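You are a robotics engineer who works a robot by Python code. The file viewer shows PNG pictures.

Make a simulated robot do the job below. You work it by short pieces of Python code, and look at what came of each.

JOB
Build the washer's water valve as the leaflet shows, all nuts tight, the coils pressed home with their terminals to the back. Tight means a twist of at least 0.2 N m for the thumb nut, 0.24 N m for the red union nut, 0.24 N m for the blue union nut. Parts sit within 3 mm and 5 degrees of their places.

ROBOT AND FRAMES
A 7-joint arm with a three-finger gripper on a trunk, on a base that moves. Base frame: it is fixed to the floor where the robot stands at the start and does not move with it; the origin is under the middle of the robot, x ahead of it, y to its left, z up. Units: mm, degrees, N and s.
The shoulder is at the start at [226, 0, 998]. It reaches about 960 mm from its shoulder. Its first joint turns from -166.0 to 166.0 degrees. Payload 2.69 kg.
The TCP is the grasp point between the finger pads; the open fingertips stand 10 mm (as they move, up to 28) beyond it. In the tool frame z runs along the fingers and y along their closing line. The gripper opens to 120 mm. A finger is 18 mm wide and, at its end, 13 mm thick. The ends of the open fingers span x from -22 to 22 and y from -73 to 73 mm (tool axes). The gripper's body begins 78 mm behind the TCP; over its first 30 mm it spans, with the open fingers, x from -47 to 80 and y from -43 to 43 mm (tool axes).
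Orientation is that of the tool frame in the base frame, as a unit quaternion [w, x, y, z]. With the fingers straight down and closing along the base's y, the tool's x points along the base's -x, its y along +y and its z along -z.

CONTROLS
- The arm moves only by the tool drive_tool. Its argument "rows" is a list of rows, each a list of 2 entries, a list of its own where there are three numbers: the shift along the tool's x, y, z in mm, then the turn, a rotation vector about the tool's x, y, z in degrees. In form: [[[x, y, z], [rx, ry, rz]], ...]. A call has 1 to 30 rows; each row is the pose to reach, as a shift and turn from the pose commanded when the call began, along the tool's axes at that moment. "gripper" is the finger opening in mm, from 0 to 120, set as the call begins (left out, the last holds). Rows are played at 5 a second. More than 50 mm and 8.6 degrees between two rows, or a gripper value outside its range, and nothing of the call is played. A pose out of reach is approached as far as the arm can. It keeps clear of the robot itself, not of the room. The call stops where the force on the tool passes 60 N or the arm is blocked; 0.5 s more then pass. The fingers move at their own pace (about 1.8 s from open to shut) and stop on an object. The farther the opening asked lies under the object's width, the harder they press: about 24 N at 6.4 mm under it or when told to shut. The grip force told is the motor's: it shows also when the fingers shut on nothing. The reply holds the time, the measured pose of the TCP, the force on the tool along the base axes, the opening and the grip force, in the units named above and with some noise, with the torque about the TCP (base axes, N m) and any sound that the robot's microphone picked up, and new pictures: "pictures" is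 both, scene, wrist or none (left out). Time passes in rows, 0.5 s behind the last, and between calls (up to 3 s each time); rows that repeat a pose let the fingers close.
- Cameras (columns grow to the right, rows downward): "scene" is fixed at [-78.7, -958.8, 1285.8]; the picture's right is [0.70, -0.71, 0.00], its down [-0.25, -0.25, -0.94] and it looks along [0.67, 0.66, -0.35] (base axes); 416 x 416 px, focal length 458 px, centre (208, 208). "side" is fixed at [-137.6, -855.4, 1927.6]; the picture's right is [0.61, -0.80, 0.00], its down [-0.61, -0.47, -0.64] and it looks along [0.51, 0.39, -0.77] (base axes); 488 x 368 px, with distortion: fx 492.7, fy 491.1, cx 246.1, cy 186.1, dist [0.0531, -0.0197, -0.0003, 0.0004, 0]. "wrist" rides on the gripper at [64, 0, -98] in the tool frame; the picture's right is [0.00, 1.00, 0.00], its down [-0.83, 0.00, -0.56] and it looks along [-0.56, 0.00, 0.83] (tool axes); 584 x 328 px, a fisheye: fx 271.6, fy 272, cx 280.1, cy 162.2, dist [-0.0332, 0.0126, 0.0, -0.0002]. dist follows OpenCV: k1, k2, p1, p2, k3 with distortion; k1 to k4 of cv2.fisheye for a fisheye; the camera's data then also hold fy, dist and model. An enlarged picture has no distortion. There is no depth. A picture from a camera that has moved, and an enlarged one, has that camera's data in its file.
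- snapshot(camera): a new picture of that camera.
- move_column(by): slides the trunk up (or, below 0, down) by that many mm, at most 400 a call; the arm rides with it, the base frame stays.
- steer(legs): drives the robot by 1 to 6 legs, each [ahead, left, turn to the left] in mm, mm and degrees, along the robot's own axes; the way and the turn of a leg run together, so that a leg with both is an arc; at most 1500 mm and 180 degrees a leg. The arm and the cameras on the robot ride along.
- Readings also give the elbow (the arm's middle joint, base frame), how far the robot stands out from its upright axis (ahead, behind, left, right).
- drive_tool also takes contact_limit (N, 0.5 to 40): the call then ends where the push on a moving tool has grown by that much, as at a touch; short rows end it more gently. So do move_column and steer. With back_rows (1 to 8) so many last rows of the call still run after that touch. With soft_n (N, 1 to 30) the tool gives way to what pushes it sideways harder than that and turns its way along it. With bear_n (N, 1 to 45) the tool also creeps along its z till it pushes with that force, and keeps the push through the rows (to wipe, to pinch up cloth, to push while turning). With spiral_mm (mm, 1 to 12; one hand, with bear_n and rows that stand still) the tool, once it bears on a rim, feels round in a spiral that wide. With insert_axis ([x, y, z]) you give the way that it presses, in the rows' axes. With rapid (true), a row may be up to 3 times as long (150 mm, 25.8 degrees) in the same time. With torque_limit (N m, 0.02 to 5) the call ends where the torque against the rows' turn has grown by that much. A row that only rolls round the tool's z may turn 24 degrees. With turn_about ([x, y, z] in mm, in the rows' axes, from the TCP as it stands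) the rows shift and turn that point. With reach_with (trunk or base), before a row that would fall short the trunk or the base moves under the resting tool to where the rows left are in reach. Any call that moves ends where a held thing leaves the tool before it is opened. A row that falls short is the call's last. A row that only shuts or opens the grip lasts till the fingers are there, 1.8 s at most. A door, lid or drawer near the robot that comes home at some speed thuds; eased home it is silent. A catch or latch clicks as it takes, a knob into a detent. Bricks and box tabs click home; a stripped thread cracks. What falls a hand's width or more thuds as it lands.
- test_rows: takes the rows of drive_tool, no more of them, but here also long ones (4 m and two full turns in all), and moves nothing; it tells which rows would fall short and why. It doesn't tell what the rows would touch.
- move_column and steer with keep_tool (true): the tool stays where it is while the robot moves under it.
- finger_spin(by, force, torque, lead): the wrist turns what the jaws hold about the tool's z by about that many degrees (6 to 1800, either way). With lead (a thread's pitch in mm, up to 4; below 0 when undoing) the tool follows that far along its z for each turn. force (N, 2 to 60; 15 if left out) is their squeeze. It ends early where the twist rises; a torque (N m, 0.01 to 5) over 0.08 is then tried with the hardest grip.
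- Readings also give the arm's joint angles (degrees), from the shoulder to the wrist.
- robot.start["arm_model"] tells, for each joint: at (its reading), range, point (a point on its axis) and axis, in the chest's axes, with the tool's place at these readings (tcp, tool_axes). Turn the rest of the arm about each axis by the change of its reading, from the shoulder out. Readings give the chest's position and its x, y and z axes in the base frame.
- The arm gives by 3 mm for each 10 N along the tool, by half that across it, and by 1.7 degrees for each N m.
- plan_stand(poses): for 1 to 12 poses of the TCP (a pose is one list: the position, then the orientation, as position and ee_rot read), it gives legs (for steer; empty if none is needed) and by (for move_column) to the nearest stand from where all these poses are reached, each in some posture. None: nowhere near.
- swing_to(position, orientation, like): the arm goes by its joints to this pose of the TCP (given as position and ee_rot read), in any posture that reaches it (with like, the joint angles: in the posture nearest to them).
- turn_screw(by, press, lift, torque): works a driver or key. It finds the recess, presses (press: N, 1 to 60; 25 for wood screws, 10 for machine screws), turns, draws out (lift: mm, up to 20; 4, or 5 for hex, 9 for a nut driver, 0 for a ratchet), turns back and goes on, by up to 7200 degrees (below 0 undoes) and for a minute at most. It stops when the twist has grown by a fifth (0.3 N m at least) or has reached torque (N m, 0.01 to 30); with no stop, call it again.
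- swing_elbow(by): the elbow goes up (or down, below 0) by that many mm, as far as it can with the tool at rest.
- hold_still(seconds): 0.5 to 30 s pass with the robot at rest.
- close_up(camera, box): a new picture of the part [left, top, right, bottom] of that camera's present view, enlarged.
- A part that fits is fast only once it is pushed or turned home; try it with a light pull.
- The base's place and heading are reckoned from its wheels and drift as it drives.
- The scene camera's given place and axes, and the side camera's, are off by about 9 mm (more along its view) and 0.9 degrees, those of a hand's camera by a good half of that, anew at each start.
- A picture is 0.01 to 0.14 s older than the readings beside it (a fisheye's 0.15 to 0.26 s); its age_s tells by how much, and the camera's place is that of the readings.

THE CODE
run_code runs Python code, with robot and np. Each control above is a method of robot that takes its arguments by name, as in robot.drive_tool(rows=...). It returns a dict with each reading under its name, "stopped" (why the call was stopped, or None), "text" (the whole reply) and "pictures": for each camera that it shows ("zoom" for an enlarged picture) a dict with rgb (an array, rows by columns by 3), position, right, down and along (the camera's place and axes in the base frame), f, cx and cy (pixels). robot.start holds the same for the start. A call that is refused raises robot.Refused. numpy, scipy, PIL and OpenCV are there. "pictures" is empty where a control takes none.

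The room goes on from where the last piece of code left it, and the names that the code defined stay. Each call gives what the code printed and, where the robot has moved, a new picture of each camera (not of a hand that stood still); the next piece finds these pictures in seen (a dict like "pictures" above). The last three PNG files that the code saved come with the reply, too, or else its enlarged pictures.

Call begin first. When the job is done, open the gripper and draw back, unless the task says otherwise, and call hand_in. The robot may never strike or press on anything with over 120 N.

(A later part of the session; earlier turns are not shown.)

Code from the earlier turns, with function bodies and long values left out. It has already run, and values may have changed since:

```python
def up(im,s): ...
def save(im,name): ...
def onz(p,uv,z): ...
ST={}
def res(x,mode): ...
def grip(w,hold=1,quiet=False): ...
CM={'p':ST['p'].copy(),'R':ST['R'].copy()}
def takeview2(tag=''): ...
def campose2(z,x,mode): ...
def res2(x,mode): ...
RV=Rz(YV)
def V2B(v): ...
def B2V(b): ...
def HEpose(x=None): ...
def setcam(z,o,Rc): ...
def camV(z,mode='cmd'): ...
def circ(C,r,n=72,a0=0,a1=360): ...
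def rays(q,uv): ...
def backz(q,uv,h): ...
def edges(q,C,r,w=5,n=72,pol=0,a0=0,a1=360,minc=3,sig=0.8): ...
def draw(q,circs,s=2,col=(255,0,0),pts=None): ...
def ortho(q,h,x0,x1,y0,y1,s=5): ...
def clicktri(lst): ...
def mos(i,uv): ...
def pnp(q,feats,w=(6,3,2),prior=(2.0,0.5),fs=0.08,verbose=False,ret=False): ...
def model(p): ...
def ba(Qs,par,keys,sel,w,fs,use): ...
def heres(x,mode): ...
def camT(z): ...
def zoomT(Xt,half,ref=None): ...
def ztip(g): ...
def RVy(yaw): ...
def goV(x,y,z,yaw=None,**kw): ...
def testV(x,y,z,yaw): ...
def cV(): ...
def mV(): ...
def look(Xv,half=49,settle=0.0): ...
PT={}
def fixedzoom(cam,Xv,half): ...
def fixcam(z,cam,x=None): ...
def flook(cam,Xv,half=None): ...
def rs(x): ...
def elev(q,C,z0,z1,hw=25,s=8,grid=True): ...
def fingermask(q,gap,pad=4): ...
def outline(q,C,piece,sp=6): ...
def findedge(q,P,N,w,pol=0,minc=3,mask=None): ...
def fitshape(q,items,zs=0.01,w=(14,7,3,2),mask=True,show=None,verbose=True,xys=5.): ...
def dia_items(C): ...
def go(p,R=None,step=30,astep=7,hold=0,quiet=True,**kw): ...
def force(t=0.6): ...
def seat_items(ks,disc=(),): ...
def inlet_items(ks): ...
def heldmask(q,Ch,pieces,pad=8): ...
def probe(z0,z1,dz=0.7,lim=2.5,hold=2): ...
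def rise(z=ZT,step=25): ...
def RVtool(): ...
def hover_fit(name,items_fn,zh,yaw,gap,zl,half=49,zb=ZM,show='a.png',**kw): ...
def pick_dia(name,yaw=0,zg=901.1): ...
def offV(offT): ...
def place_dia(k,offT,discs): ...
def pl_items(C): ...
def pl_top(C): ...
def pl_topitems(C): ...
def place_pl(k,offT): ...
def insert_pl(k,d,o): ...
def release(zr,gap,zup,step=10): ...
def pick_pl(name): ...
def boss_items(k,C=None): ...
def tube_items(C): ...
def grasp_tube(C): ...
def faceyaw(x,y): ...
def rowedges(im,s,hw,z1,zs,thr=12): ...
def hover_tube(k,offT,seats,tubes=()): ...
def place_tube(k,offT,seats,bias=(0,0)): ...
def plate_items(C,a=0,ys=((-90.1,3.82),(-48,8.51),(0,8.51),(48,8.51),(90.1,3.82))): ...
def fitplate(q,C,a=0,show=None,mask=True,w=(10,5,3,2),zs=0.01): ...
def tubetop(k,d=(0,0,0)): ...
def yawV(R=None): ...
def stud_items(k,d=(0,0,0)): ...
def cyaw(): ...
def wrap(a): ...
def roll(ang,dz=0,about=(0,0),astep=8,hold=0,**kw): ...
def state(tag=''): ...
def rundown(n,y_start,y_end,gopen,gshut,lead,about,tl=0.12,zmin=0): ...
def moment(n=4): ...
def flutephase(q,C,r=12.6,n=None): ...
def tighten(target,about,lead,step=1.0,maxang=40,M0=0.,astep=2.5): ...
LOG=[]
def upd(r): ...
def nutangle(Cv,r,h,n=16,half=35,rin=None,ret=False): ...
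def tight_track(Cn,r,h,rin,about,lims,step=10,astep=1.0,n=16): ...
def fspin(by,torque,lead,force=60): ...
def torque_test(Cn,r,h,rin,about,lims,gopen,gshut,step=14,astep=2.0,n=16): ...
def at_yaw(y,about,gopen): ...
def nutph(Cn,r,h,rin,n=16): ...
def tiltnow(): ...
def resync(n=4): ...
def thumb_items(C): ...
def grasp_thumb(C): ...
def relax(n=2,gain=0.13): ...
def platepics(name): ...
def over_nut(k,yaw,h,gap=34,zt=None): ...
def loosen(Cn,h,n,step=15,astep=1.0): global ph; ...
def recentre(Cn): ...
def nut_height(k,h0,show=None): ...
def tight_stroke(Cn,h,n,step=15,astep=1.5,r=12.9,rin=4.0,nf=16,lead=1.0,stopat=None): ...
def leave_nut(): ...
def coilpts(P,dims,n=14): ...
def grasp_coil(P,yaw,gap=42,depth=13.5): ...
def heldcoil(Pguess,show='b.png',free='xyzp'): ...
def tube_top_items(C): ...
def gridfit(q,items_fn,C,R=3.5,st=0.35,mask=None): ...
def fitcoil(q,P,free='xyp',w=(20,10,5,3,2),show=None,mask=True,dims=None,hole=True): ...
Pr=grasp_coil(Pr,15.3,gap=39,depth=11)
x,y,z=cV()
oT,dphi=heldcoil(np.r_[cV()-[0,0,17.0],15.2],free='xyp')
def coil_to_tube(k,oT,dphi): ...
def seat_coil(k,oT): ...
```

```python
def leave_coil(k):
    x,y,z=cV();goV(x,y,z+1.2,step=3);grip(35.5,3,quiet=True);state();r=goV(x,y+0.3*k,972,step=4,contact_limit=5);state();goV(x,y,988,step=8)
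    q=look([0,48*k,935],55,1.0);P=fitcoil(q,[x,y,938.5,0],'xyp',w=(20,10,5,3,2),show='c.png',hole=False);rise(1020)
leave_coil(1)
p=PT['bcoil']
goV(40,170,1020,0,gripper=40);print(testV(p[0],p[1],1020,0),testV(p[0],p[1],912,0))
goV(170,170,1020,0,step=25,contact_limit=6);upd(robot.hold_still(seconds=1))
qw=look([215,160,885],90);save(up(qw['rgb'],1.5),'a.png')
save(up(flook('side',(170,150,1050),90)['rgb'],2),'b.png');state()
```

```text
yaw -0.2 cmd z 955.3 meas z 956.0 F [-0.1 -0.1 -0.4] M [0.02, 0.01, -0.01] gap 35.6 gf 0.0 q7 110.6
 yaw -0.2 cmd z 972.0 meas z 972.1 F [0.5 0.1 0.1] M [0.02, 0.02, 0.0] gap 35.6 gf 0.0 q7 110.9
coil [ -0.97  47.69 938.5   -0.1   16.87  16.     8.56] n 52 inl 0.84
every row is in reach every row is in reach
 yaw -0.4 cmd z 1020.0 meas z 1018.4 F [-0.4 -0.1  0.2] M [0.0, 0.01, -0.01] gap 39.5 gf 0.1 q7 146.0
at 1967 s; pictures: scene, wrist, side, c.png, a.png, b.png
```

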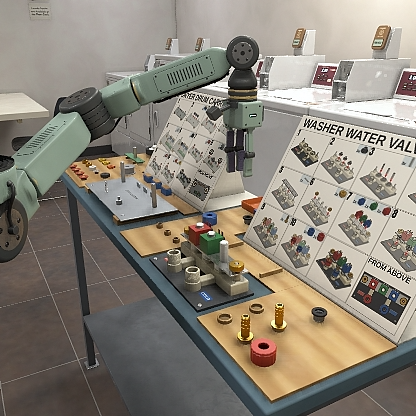

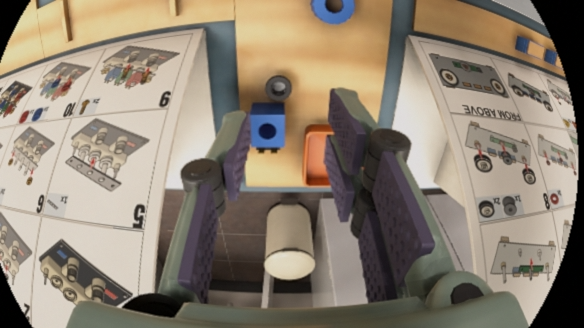

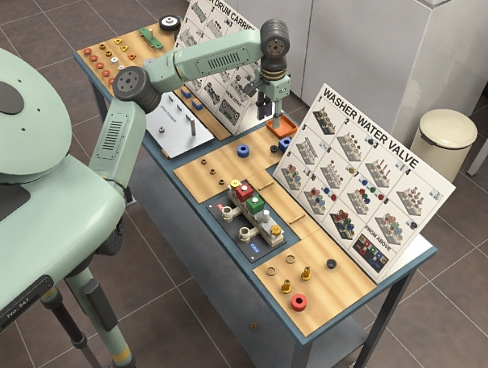

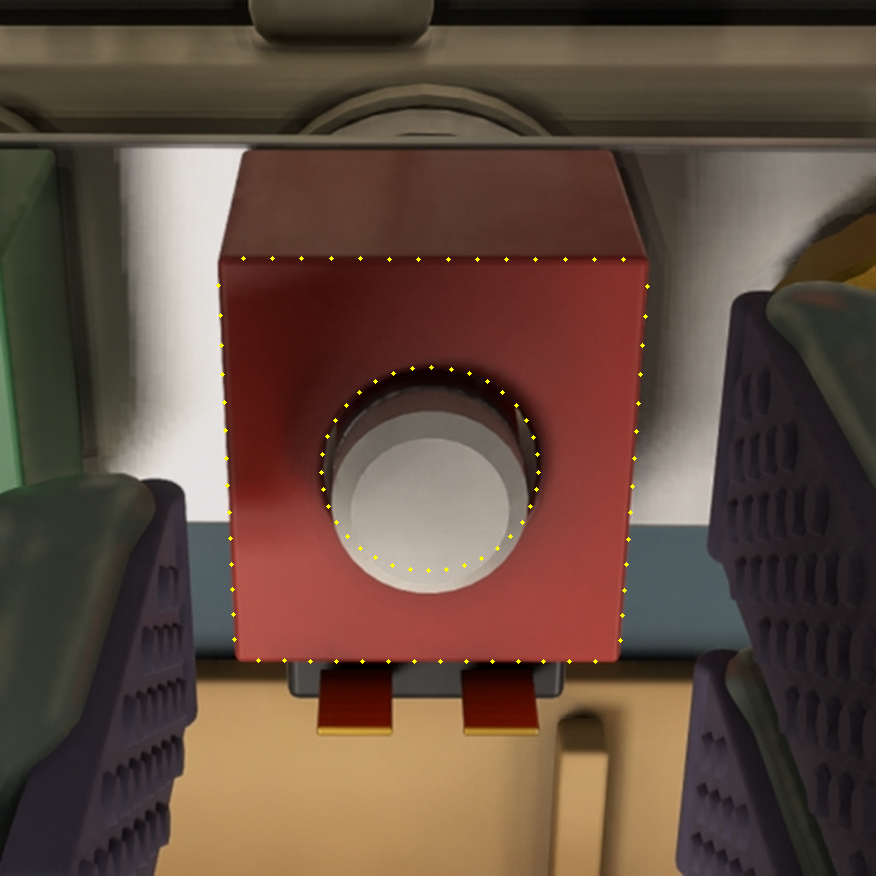

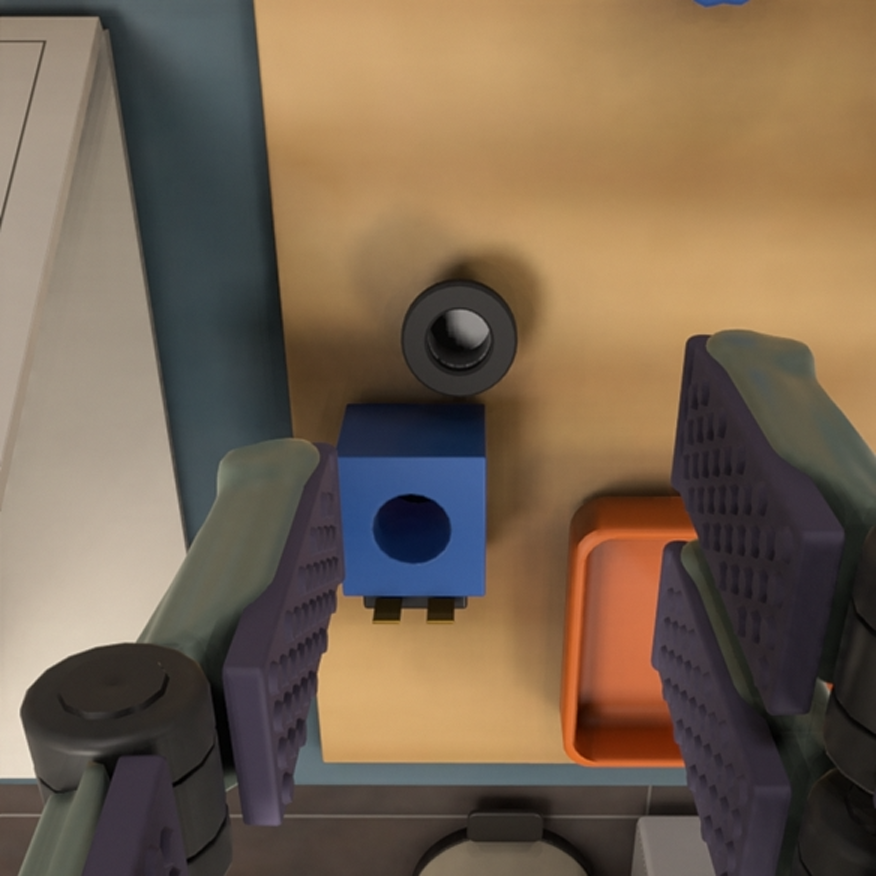

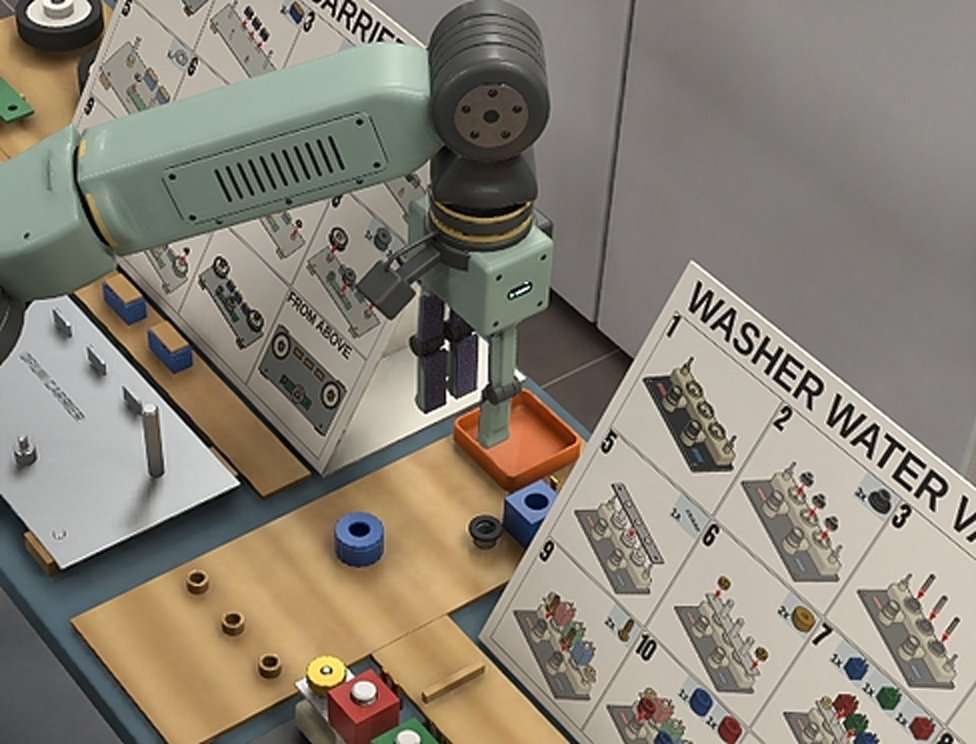

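```python
Pb=fitcoil(qw,[224.5,154.4,895.5,0],'xyp',w=(14,7,4,2))
for nm,uv,z in [('wedge foot',(110,35),863),('wedge foot2',(186,545),863),('leaf edge',(100,18),863),('tray rim',(578,545),884),('tray rim2',(566,745),884),('tray bot',(600,497),866),('tray inner rim',(610,535),884)]:
    print(nm,onz(qw,np.array(uv)/1.5,z).round(1))
qd=flook('side',(240,220,880),32);save(up(qd['rgb'],2),'b.png')
w=camV(dict(seen['wrist'],cp=CM['p'].copy(),cR=CM['R'].copy()))
sd=fixcam(seen['side'],'side')
print('leaflet top corner from side',[onz(sd,(324.5,83.5),z).round(0) for z in (1110,1122,1135)])
goV(Pb[0],Pb[1]+1,1020,0,step=15,contact_limit=4);state()
goV(Pb[0],Pb[1]+1,960,0,step=8,contact_limit=4);state()
qb=look([Pb[0],Pb[1]+8,888],70,1.0);Pb=fitcoil(qb,Pb,'xyp',w=(14,7,4,2),show='a.png')
save(up(flook('side',(225,130,1060),70)['rgb'],2),'c.png')
```

```text
coil [222.96 153.14 895.5    0.11  16.87  16.     8.56] n 77 inl 1.0
wedge foot [131.2  95.  863. ]
wedge foot2 [244.6  94.4 863. ]
leaf edge [128.3  93.6 863. ]
tray rim [233.2 190.8 884. ]
tray rim2 [291.9 190.9 884. ]
tray bot [229.8 197.4 866. ]
tray inner rim [230.6 198.  884. ]
leaflet top corner from side [array([ 294.,  106., 1110.]), array([ 283.,   95., 1122.]), array([ 271.,   84., 1135.])]
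 yaw -0.4 cmd z 1020.0 meas z 1018.9 F [ 0.  -0.1 -0.2] M [0.03, -0.01, -0.02] gap 39.5 gf 0.0 q7 151.9
 yaw -0.4 cmd z 960.0 meas z 959.4 F [-0.5  0.2  0.5] M [0.02, -0.04, 0.0] gap 39.5 gf 0.1 q7 149.0
coil [222.99 153.98 895.5   -0.02  16.87  16.     8.56] n 92 inl 0.96
at 1973 s; pictures: scene, wrist, side, b.png, a.png, c.png
```

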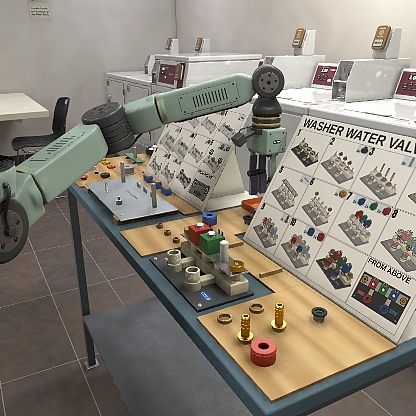

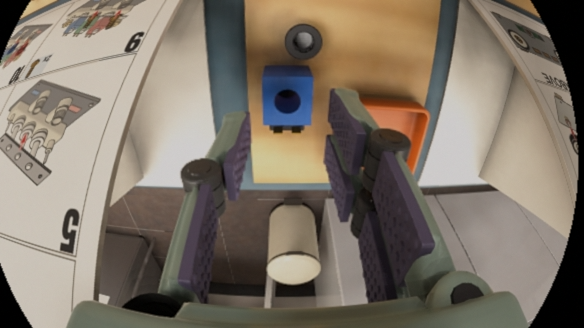

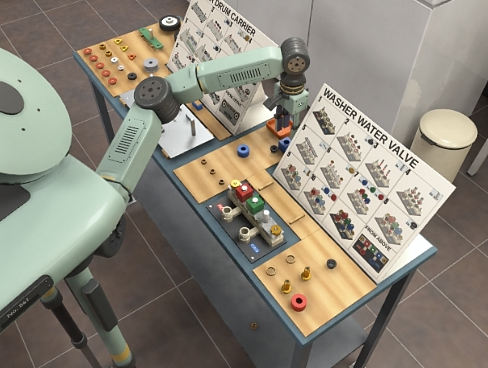

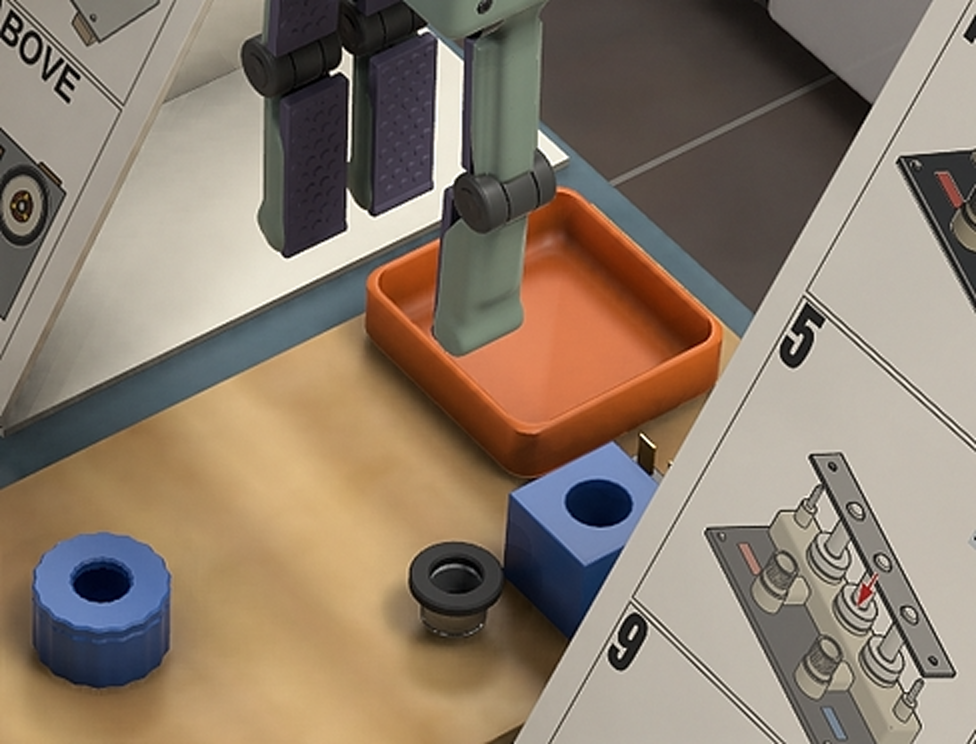

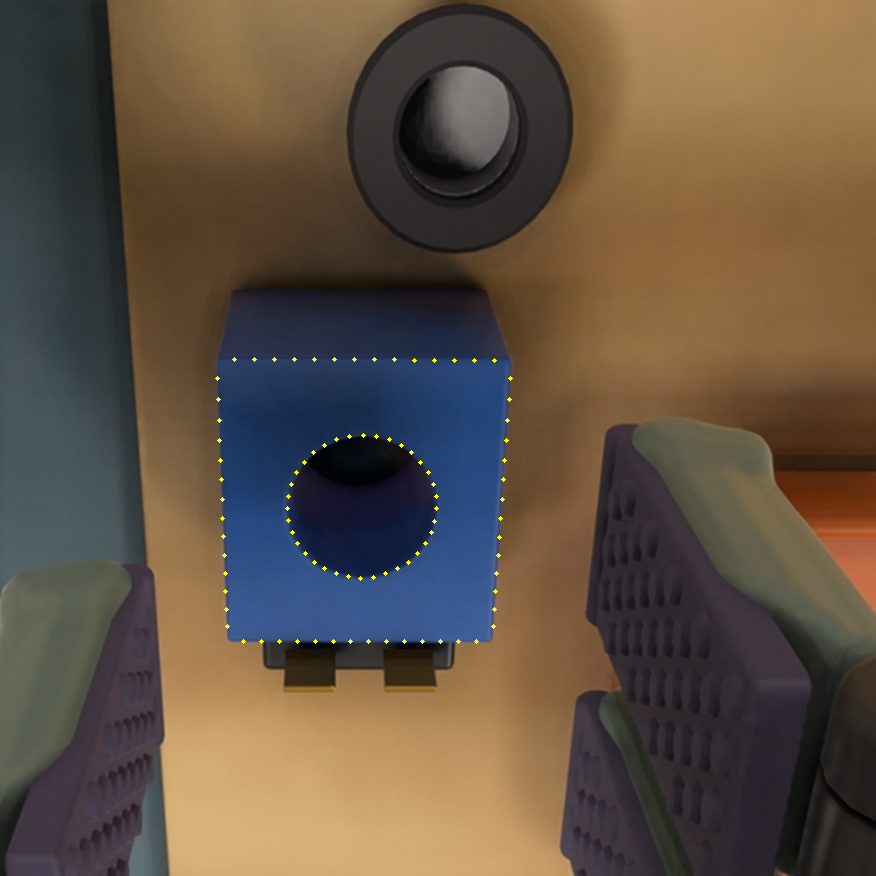

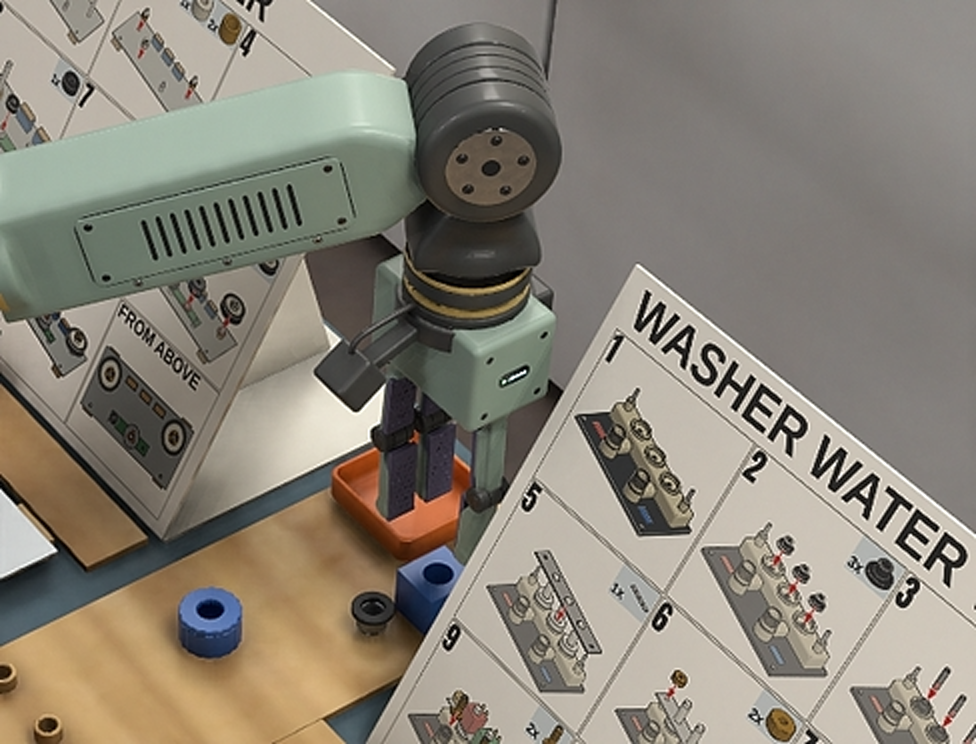

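```python
Pb=grasp_coil(Pb,0,gap=38.5,depth=11)
if ST['r']['grip_force']>10:
    x,y,z=cV();dzc=z-Pb[2];goV(x,y,z+25,step=5);print('F',force(0.8))
    oT,dphi=heldcoil(Pb+[0,0,25,0],free='xyp')
    goV(x,y+8,990,step=10);goV(170,170,1020,step=15);goV(60,160,1020)
    state()
```

```text
coil [223.46 154.12 895.46  -0.07  16.87  16.     8.56] n 83 inl 0.82
coil [222.72 154.05 895.46   0.01  16.87  16.     8.56] n 83 inl 0.84
gripped yaw -0.4 cmd z 912.5 meas z 912.6 F [ 0.1 -0.3  0. ] M [0.06, 0.0, -0.01] gap 32.0 gf 22.9 q7 147.5
F [-0.44  0.38 -0.6 ]
coil [222.91 153.87 920.46  -0.1   16.87  16.     8.56] n 54 inl 0.82
in tool [-0.19 -0.18 17.  ] dphi -0.1
 yaw -0.4 cmd z 1020.0 meas z 1018.1 F [ 0.2  0.2 -1.5] M [-0.02, 0.04, -0.01] gap 32.0 gf 22.3 q7 133.4
at 1988 s; pictures: scene, wrist, side, a.png, b.png
```

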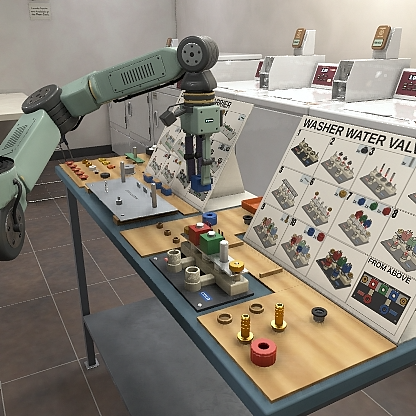

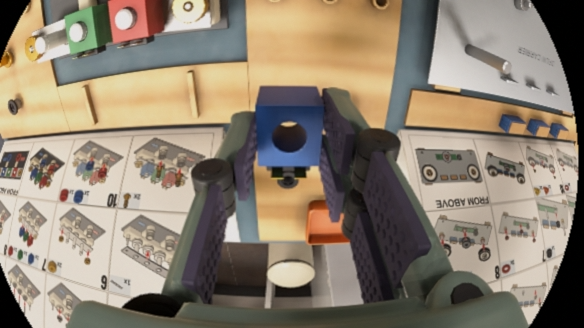

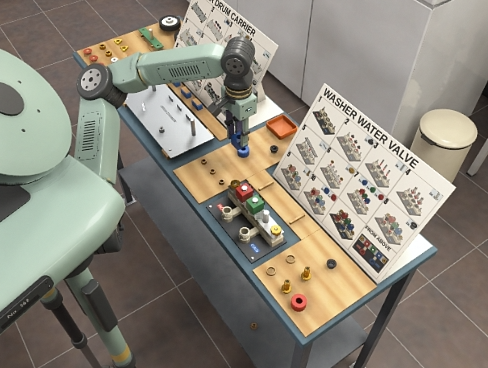

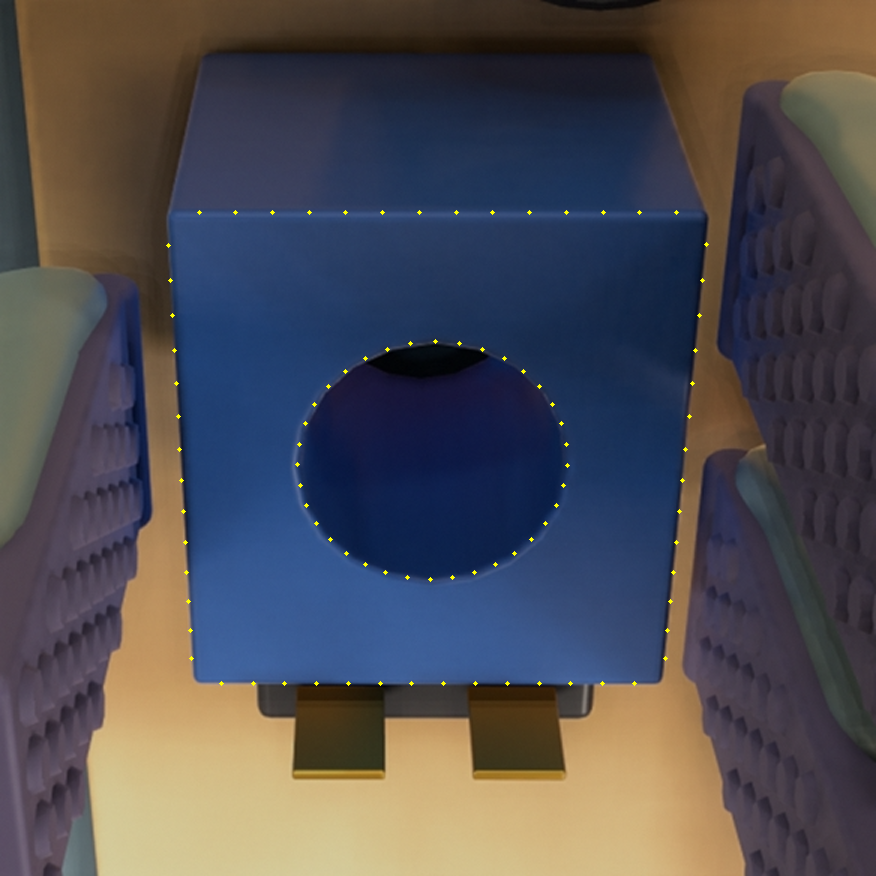

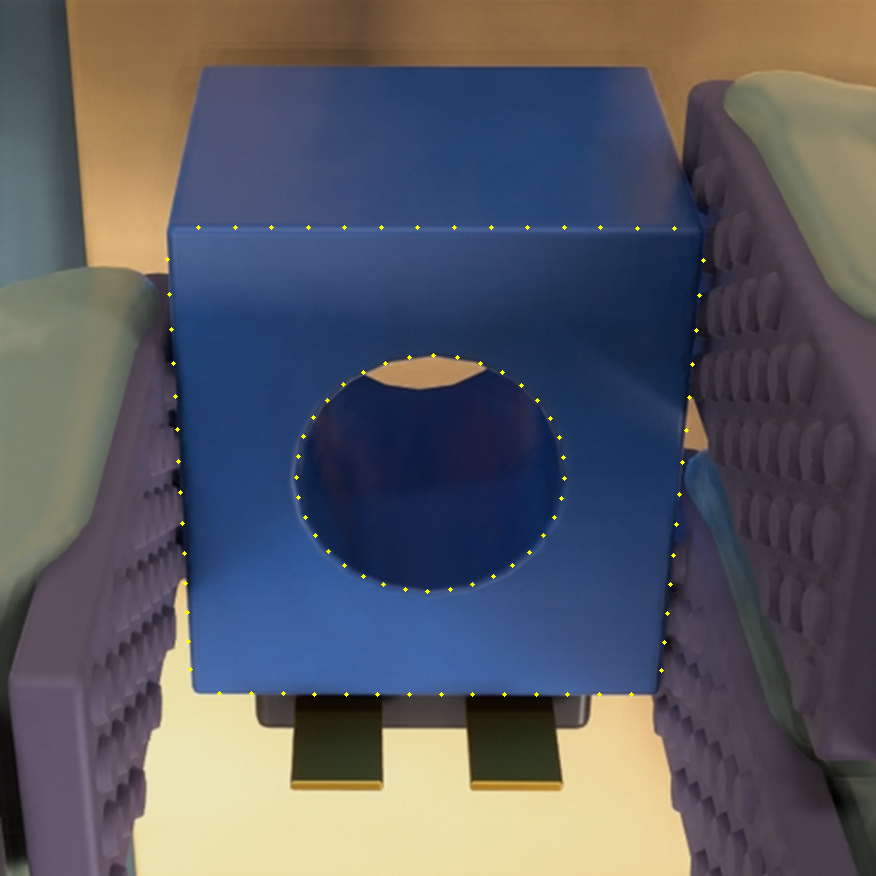

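```python
Tb=coil_to_tube(-1,oT,dphi)
```

```text
fit shift [-0.14 -0.06  0.  ] n 96 inl 0.64 bias px -0.47
tube [ -2.39 -47.71 945.2 ]
 yaw -0.1 cmd z 997.2 meas z 996.4 F [ 0.9 -0.4 -0.3] M [-0.01, 0.01, 0.0] gap 32.0 gf 22.3 q7 103.0
at 1995 s; pictures: scene, wrist, side, a.png, b.png
```

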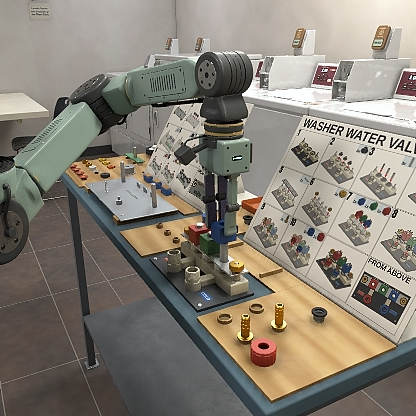

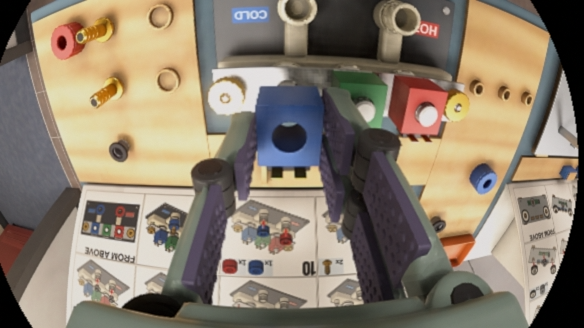

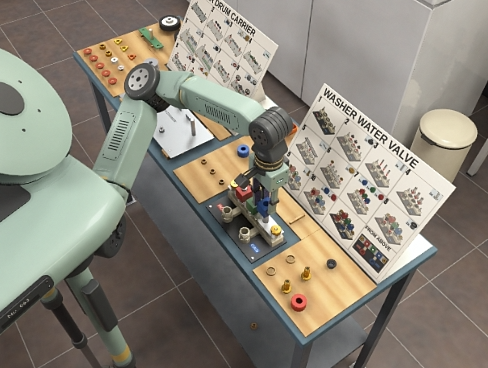

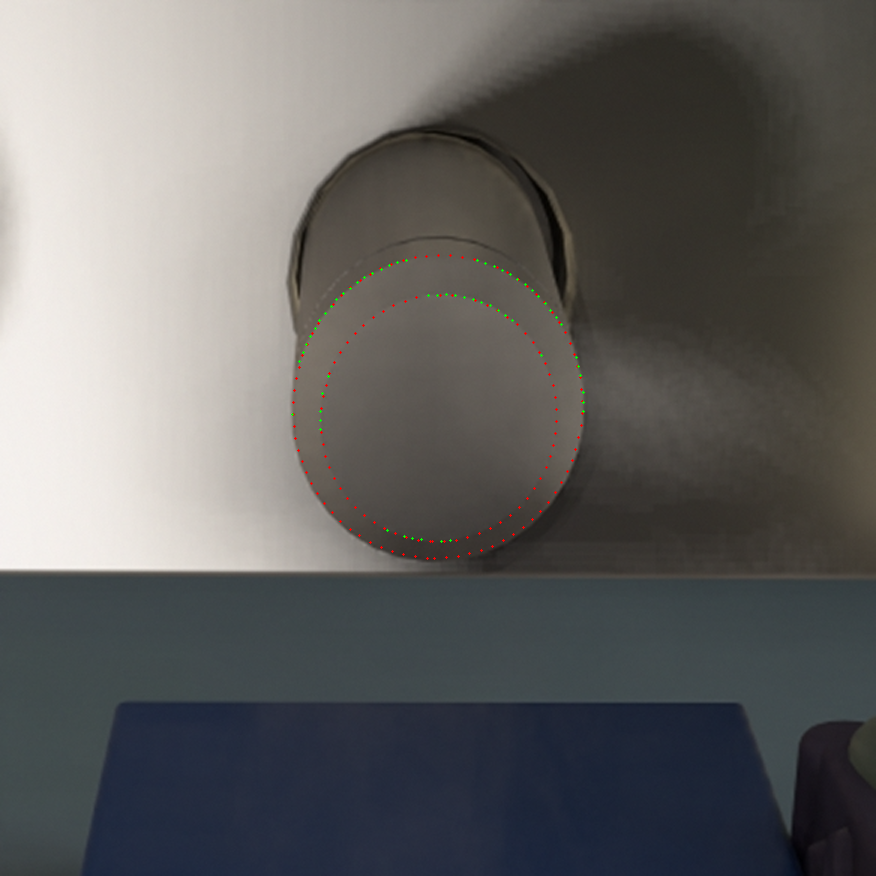

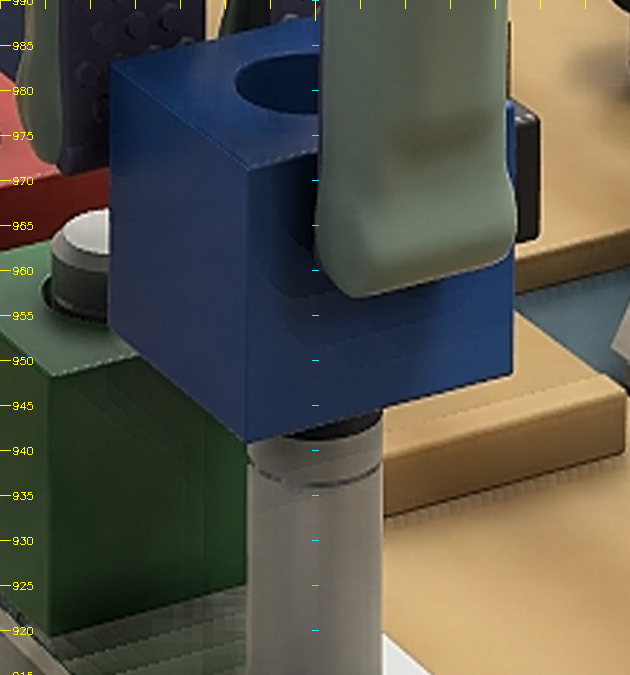

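```python
x,y,z=cV();goV(x+0.4,y-0.2,z,step=3);seat_coil(-1,oT)
```

```text
z 993.5 meas 993.2 F [-0.6  0.6 -0.1]
z 991.8 meas 991.6 F [-1.4 -0.7 -0.1]
z 990.1 meas 989.6 F [-0.5 -0.1 -0.4]
z 988.4 meas 988.1 F [-0.8 -0.6  0.5]
z 986.7 meas 986.0 F [-0.2 -0.5 -0.2]
 yaw -0.1 cmd z 961.5 meas z 960.1 F [ 0.3  0.2 -1.8] M [0.03, 0.0, 0.0] gap 32.0 gf 23.3 q7 101.8
  >> heard: snap
z 960.0 meas 959.2 F [-0.5 -0.8  1.1]
z 959.2 meas 960.1 F [-0.3 -0.6 -0.2]
z 958.4 meas 959.6 F [-0.  -0.9  0.7]
z 957.6 meas 957.4 F [-1.2 -0.2 -0.4]
z 956.8 meas 957.1 F [-0.6 -0.6  0.4]
z 956.0 meas 955.8 F [ 0.2 -0.5  0.2]
z 955.2 meas 955.4 F [-1.4 -0.8  0.8]
z 954.4 meas 954.4 F [ 1.5 -1.2  2.9]
z 953.6 meas 954.6 F [2.9 0.6 3.5]
z 952.8 meas 954.6 F [ 2.8 -1.9  5.4]
z 952.0 meas 954.6 F [ 2.3 -1.9  8.5]
snap
953.5 954.6 [ 3.3 -0.4  4.5]
954.3 954.6 [ 3.1 -1.5  3.3]
955.0 954.6 [ 2.4 -1.3  0.5]
955.6 954.6 [ 3.2 -1.5  0.7]
 yaw -0.4 cmd z 953.3 meas z 954.6 F [ 3.2 -1.1  5.5] M [0.0, 0.03, -0.1] gap 32.0 gf 23.2 q7 101.8
at 2015 s; pictures: scene, wrist, side, a.png
```

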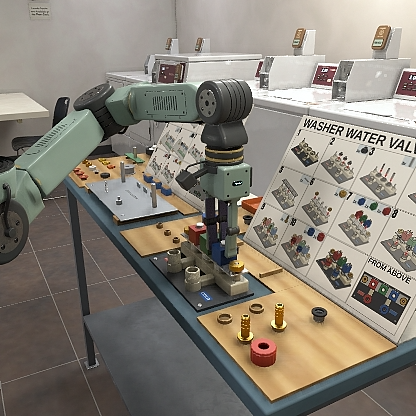

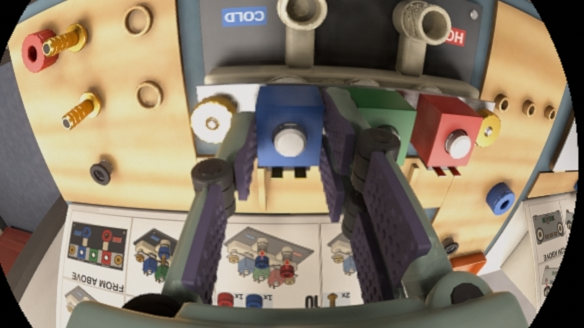

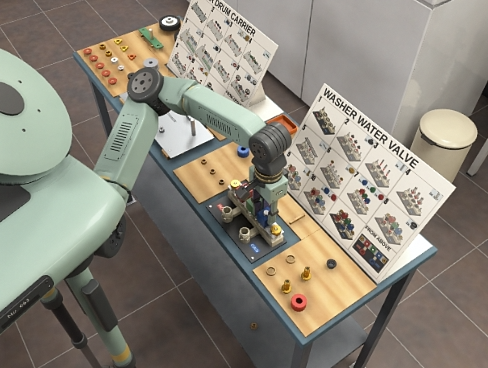

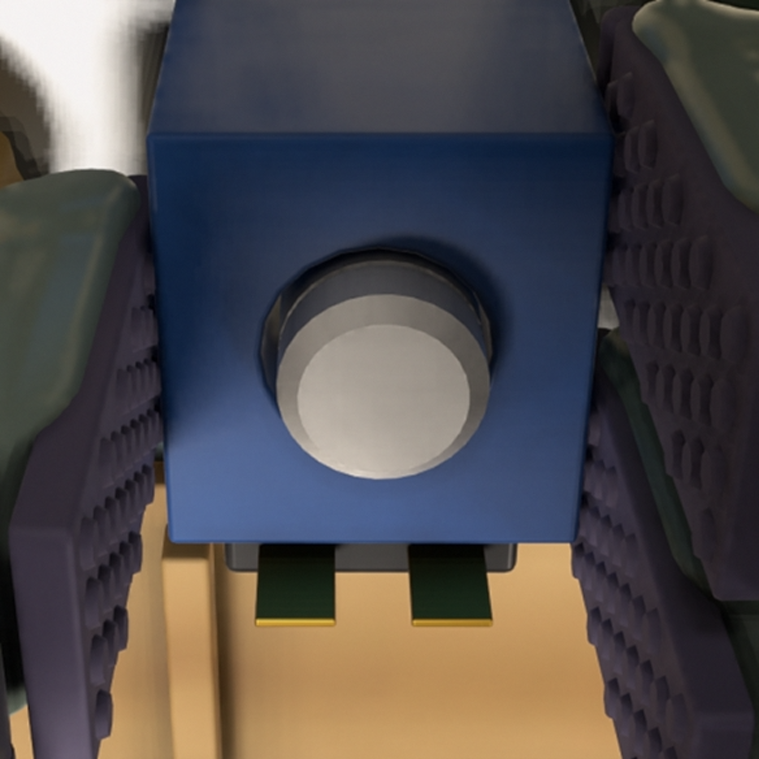

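```python
x,y,z=cV()
for zz in (955.8,956.4,957.0,957.6):
    r=goV(x+0.3,y-0.1,zz,step=3,hold=3);print(zz,mV()[2].round(1),(np.array(r['contact_force'])@RV).round(1))
    if r['contact_force'][2]<-3: break
goV(x+0.3,y-0.1,953.6,step=3,hold=3);state()
leave_coil(-1)
goV(10,-60,1030,0);goV(69,-226,1020,0,gripper=34);upd(robot.hold_still(seconds=0.8))
save(np.hstack([elev(flook('scene',(0,yy,925)),(0,yy,0),890,965,32,8) for yy in (48,0,-48)]),'b.png')
```

```text
955.8 954.6 [ 3.1 -1.3  0.1]
956.4 954.6 [ 0.9 -0.4 -4.2]
 yaw -0.4 cmd z 953.6 meas z 954.6 F [ 3.1 -1.6  2.1] M [0.01, -0.03, -0.07] gap 32.0 gf 22.6 q7 101.8
  >> heard: pop
 yaw -0.2 cmd z 954.8 meas z 954.1 F [-0.6 -0.5  0.7] M [0.01, 0.0, 0.04] gap 35.5 gf 0.1 q7 101.5
 yaw -0.2 cmd z 972.0 meas z 972.6 F [0.1 0.  0.3] M [0.0, 0.01, 0.0] gap 35.5 gf 0.0 q7 101.9
coil [ -1.18 -47.81 938.5   -0.74  16.87  16.     8.56] n 49 inl 0.75
at 2027 s; pictures: scene, wrist, side, c.png, b.png
```

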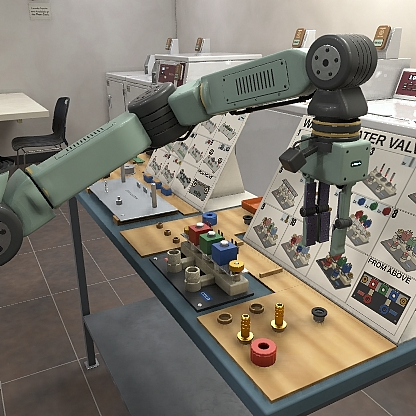

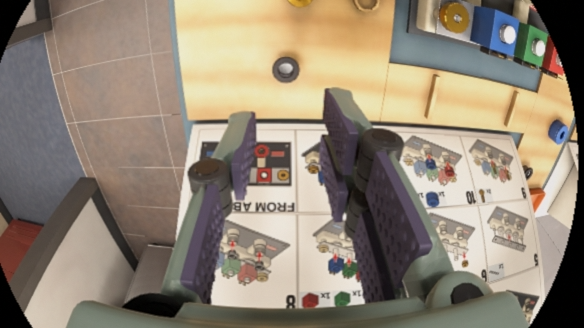

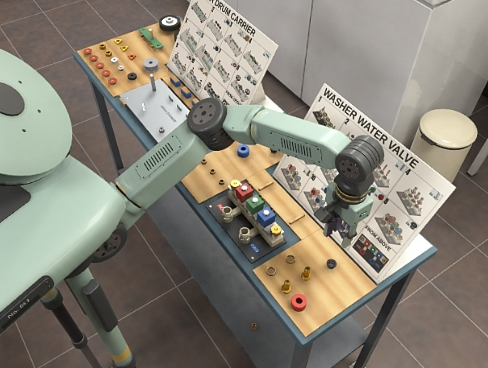

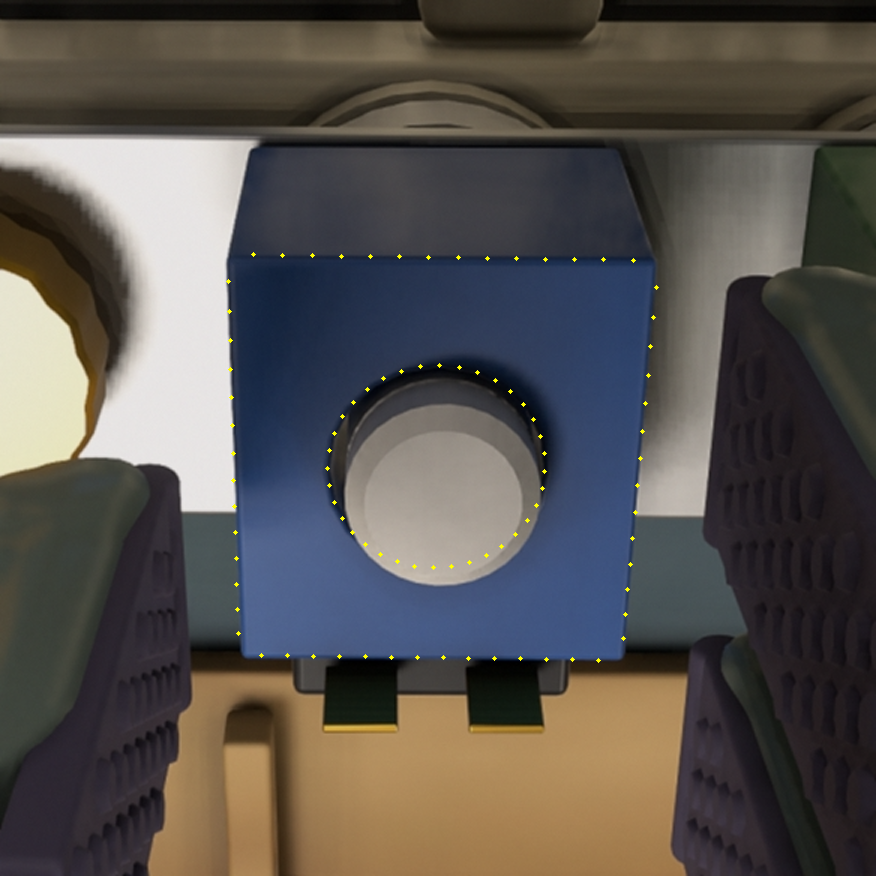

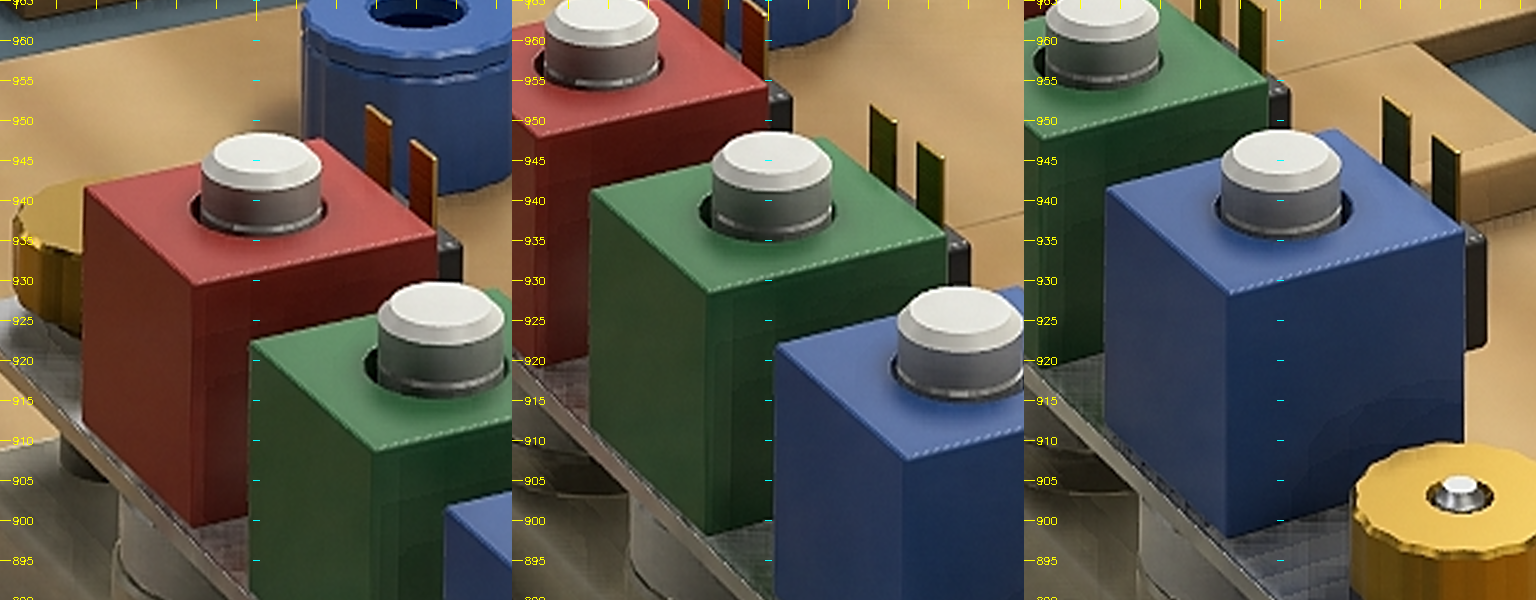

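```python
for l in LOG[-14:]: print(l['clock'],B2V(l['position']).round(1),(np.array(l['contact_force'])@RV).round(1),l['finger_gap'],[t for t in l['text'].split('\n') if 'heard' in t])
def press_coil(k,lim=9,gap=23):
    rise(1000);goV(-1,48*k,cV()[2],0,gripper=gap);goV(-1,48*k,978,step=8,contact_limit=4)
    q=look([0,48*k,938],55,1.2);C=gridfit(q,tube_top_items,[-1,48*k,945.2],mask=fingermask(q,gap));T=C+fitshape(q,tube_top_items(C),w=(4,3,2),show='a.png');print('tube',T)
    goV(T[0],T[1],969.5,step=3,contact_limit=3);n0=len(LOG)
    zz,F=probe(968.5,961,0.7,lim=lim)
    print([t for l in LOG[n0:] for t in l['text'].split('\n') if 'heard' in t])
    q=look([0,48*k,938],55,0.6);save(up(q['rgb'],1.3),'b.png')
    goV(T[0],T[1],990,step=5)
goV(0,-100,1020,0,gripper=23);press_coil(0)
```

```text
2014.2 [  0.6 -47.4 954.6] [ 3.2 -1.1  5.5] 32.0 []
2015.2 [  0.6 -47.4 954.6] [ 4.2 -0.9  5.2] 32.0 []
2016.1 [  0.6 -47.4 954.6] [ 3.1 -1.3  0.1] 32.0 []
2017.0 [  0.6 -47.4 954.6] [ 0.9 -0.4 -4.2] 32.0 []
2017.9 [  0.6 -47.4 954.6] [ 3.1 -1.6  2.1] 32.0 []
2018.2 [  0.6 -47.4 954.6] [ 2.1 -0.6  1. ] 32.0 []
2019.4 [ -0.  -47.2 954.2] [-0.6 -0.5  0.7] 35.5 ['heard: pop']
2020.9 [ -0.6 -48.5 972.6] [0.1 0.  0.3] 35.5 []
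2021.9 [ -1.7 -48.3 986.8] [-0.  -0.3  0.9] 35.5 []
2022.9 [ -1.7 -48.2 986.6] [-0.5  0.3  1.2] 35.5 []
2023.6 [  -1.5  -46.9 1021. ] [-0.4 -0.5  0.3] 35.5 []
2024.2 [  10.8  -60.3 1028.2] [ 0.5 -0.7  0.3] 35.5 []
2025.8 [  69.7 -226.4 1018.8] [-0.3  0.2 -0.7] 33.9 []
2026.6 [  69.8 -225.9 1018.8] [0.  0.2 0.8] 33.9 []
fit shift [0.18 0.08 0.  ] n 109 inl 0.5 bias px -0.72
tube [ -0.82   0.43 945.2 ]
  >> heard: snap
z 968.5 meas 968.2 F [-0.3 -0.2  0.4]
z 967.8 meas 968.4 F [-0.3  0.   0.1]
z 967.1 meas 968.1 F [-0.8 -0.4  0.6]
z 966.4 meas 967.1 F [ 0.7 -1.7  3.7]
z 965.7 meas 967.2 F [ 2.2 -0.7  4.6]
z 965.0 meas 967.1 F [-1.  -2.2  8.2]
z 964.3 meas 967.1 F [ 0.4 -0.9  6.9]
z 963.6 meas 967.1 F [-0.8 -2.1  8.9]
z 962.9 meas 967.1 F [-2.5 -1.9  8.4]
z 962.2 meas 967.1 F [ 0.6 -0.2 12. ]
['heard: snap']
at 2043 s; pictures: scene, wrist, side, a.png, b.png
```

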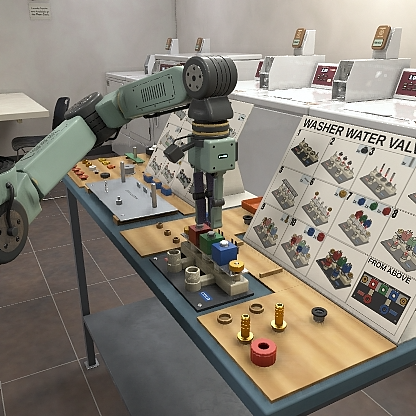

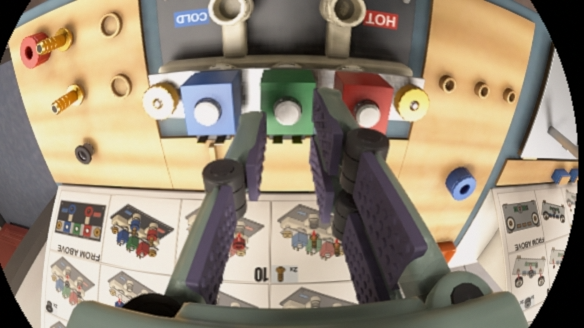

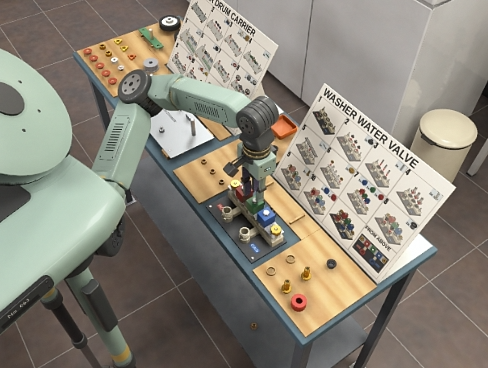

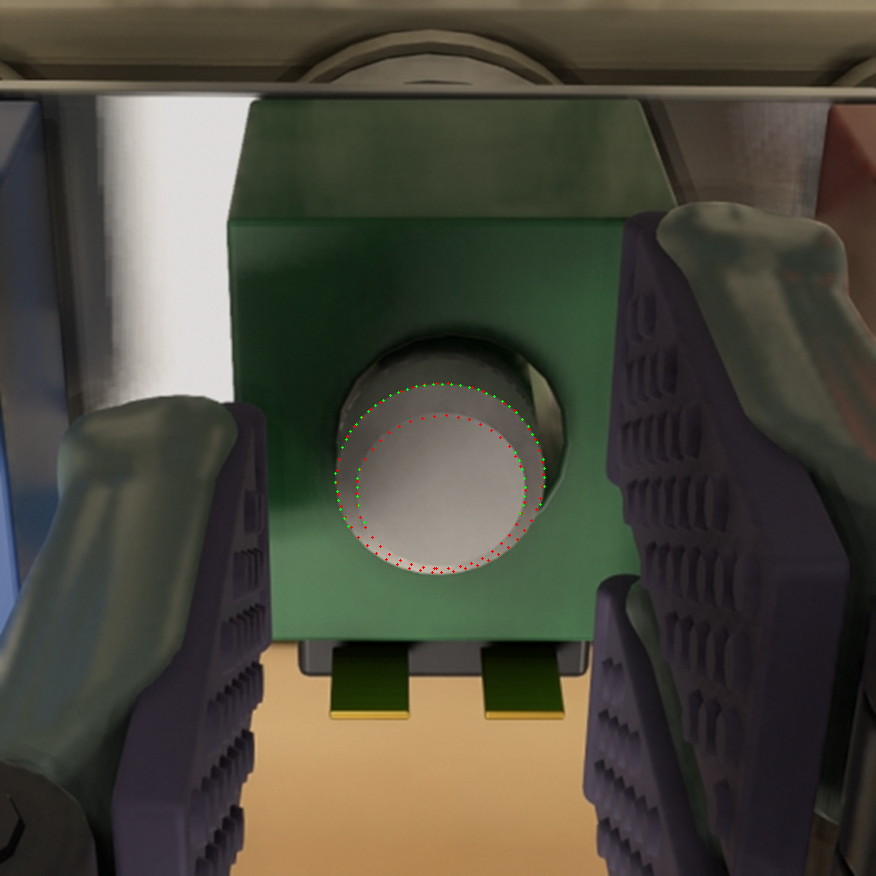

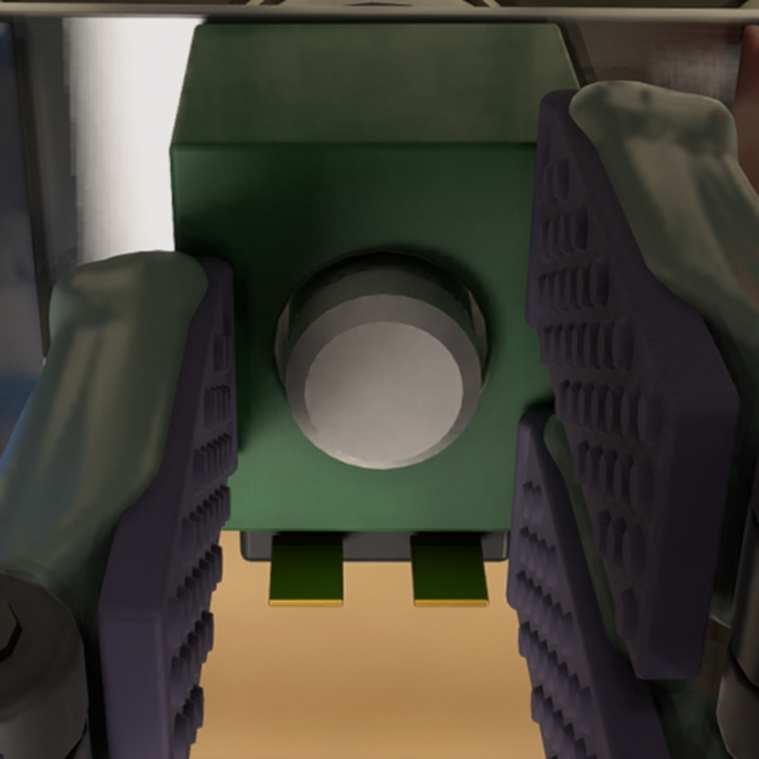

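```python
press_coil(-1,lim=8);import shutil;shutil.copy('b.png','c.png')
press_coil(1,lim=8)
rise(1015)
```

```text
fit shift [0.1  0.13 0.  ] n 107 inl 0.5 bias px -0.68
tube [ -1.6  -47.87 945.2 ]
z 968.5 meas 968.5 F [ 0.1 -0.8 -0.2]
z 967.8 meas 968.0 F [ 0.3  0.3 -0.8]
z 967.1 meas 967.6 F [ 0.9 -0.6  1.7]
z 966.4 meas 967.6 F [0.2 0.9 2.5]
z 965.7 meas 967.6 F [ 0.4 -0.1  5.2]
z 965.0 meas 967.6 F [0.2 0.4 4.6]
z 964.3 meas 967.6 F [1.3 0.4 6.7]
z 963.6 meas 967.6 F [0.7 0.7 9.3]
[]
fit shift [0.05 0.17 0.  ] n 100 inl 0.5 bias px -0.85
tube [ -0.95  47.82 945.2 ]
z 968.5 meas 967.9 F [ 0.9 -1.8  0.2]
z 967.8 meas 967.4 F [ 0.5 -0.8  0.8]
z 967.1 meas 967.4 F [ 1.3 -1.4  0.7]
z 966.4 meas 967.4 F [ 1.3 -1.6  3.2]
z 965.7 meas 967.2 F [1.  0.2 5.8]
z 965.0 meas 967.2 F [ 0.6 -0.6  7. ]
z 964.3 meas 967.2 F [ 1.8 -0.5  7.4]
z 963.6 meas 967.2 F [ 1.5 -0.  10.5]
[]
at 2071 s; pictures: scene, wrist, side, c.png, a.png, b.png
```

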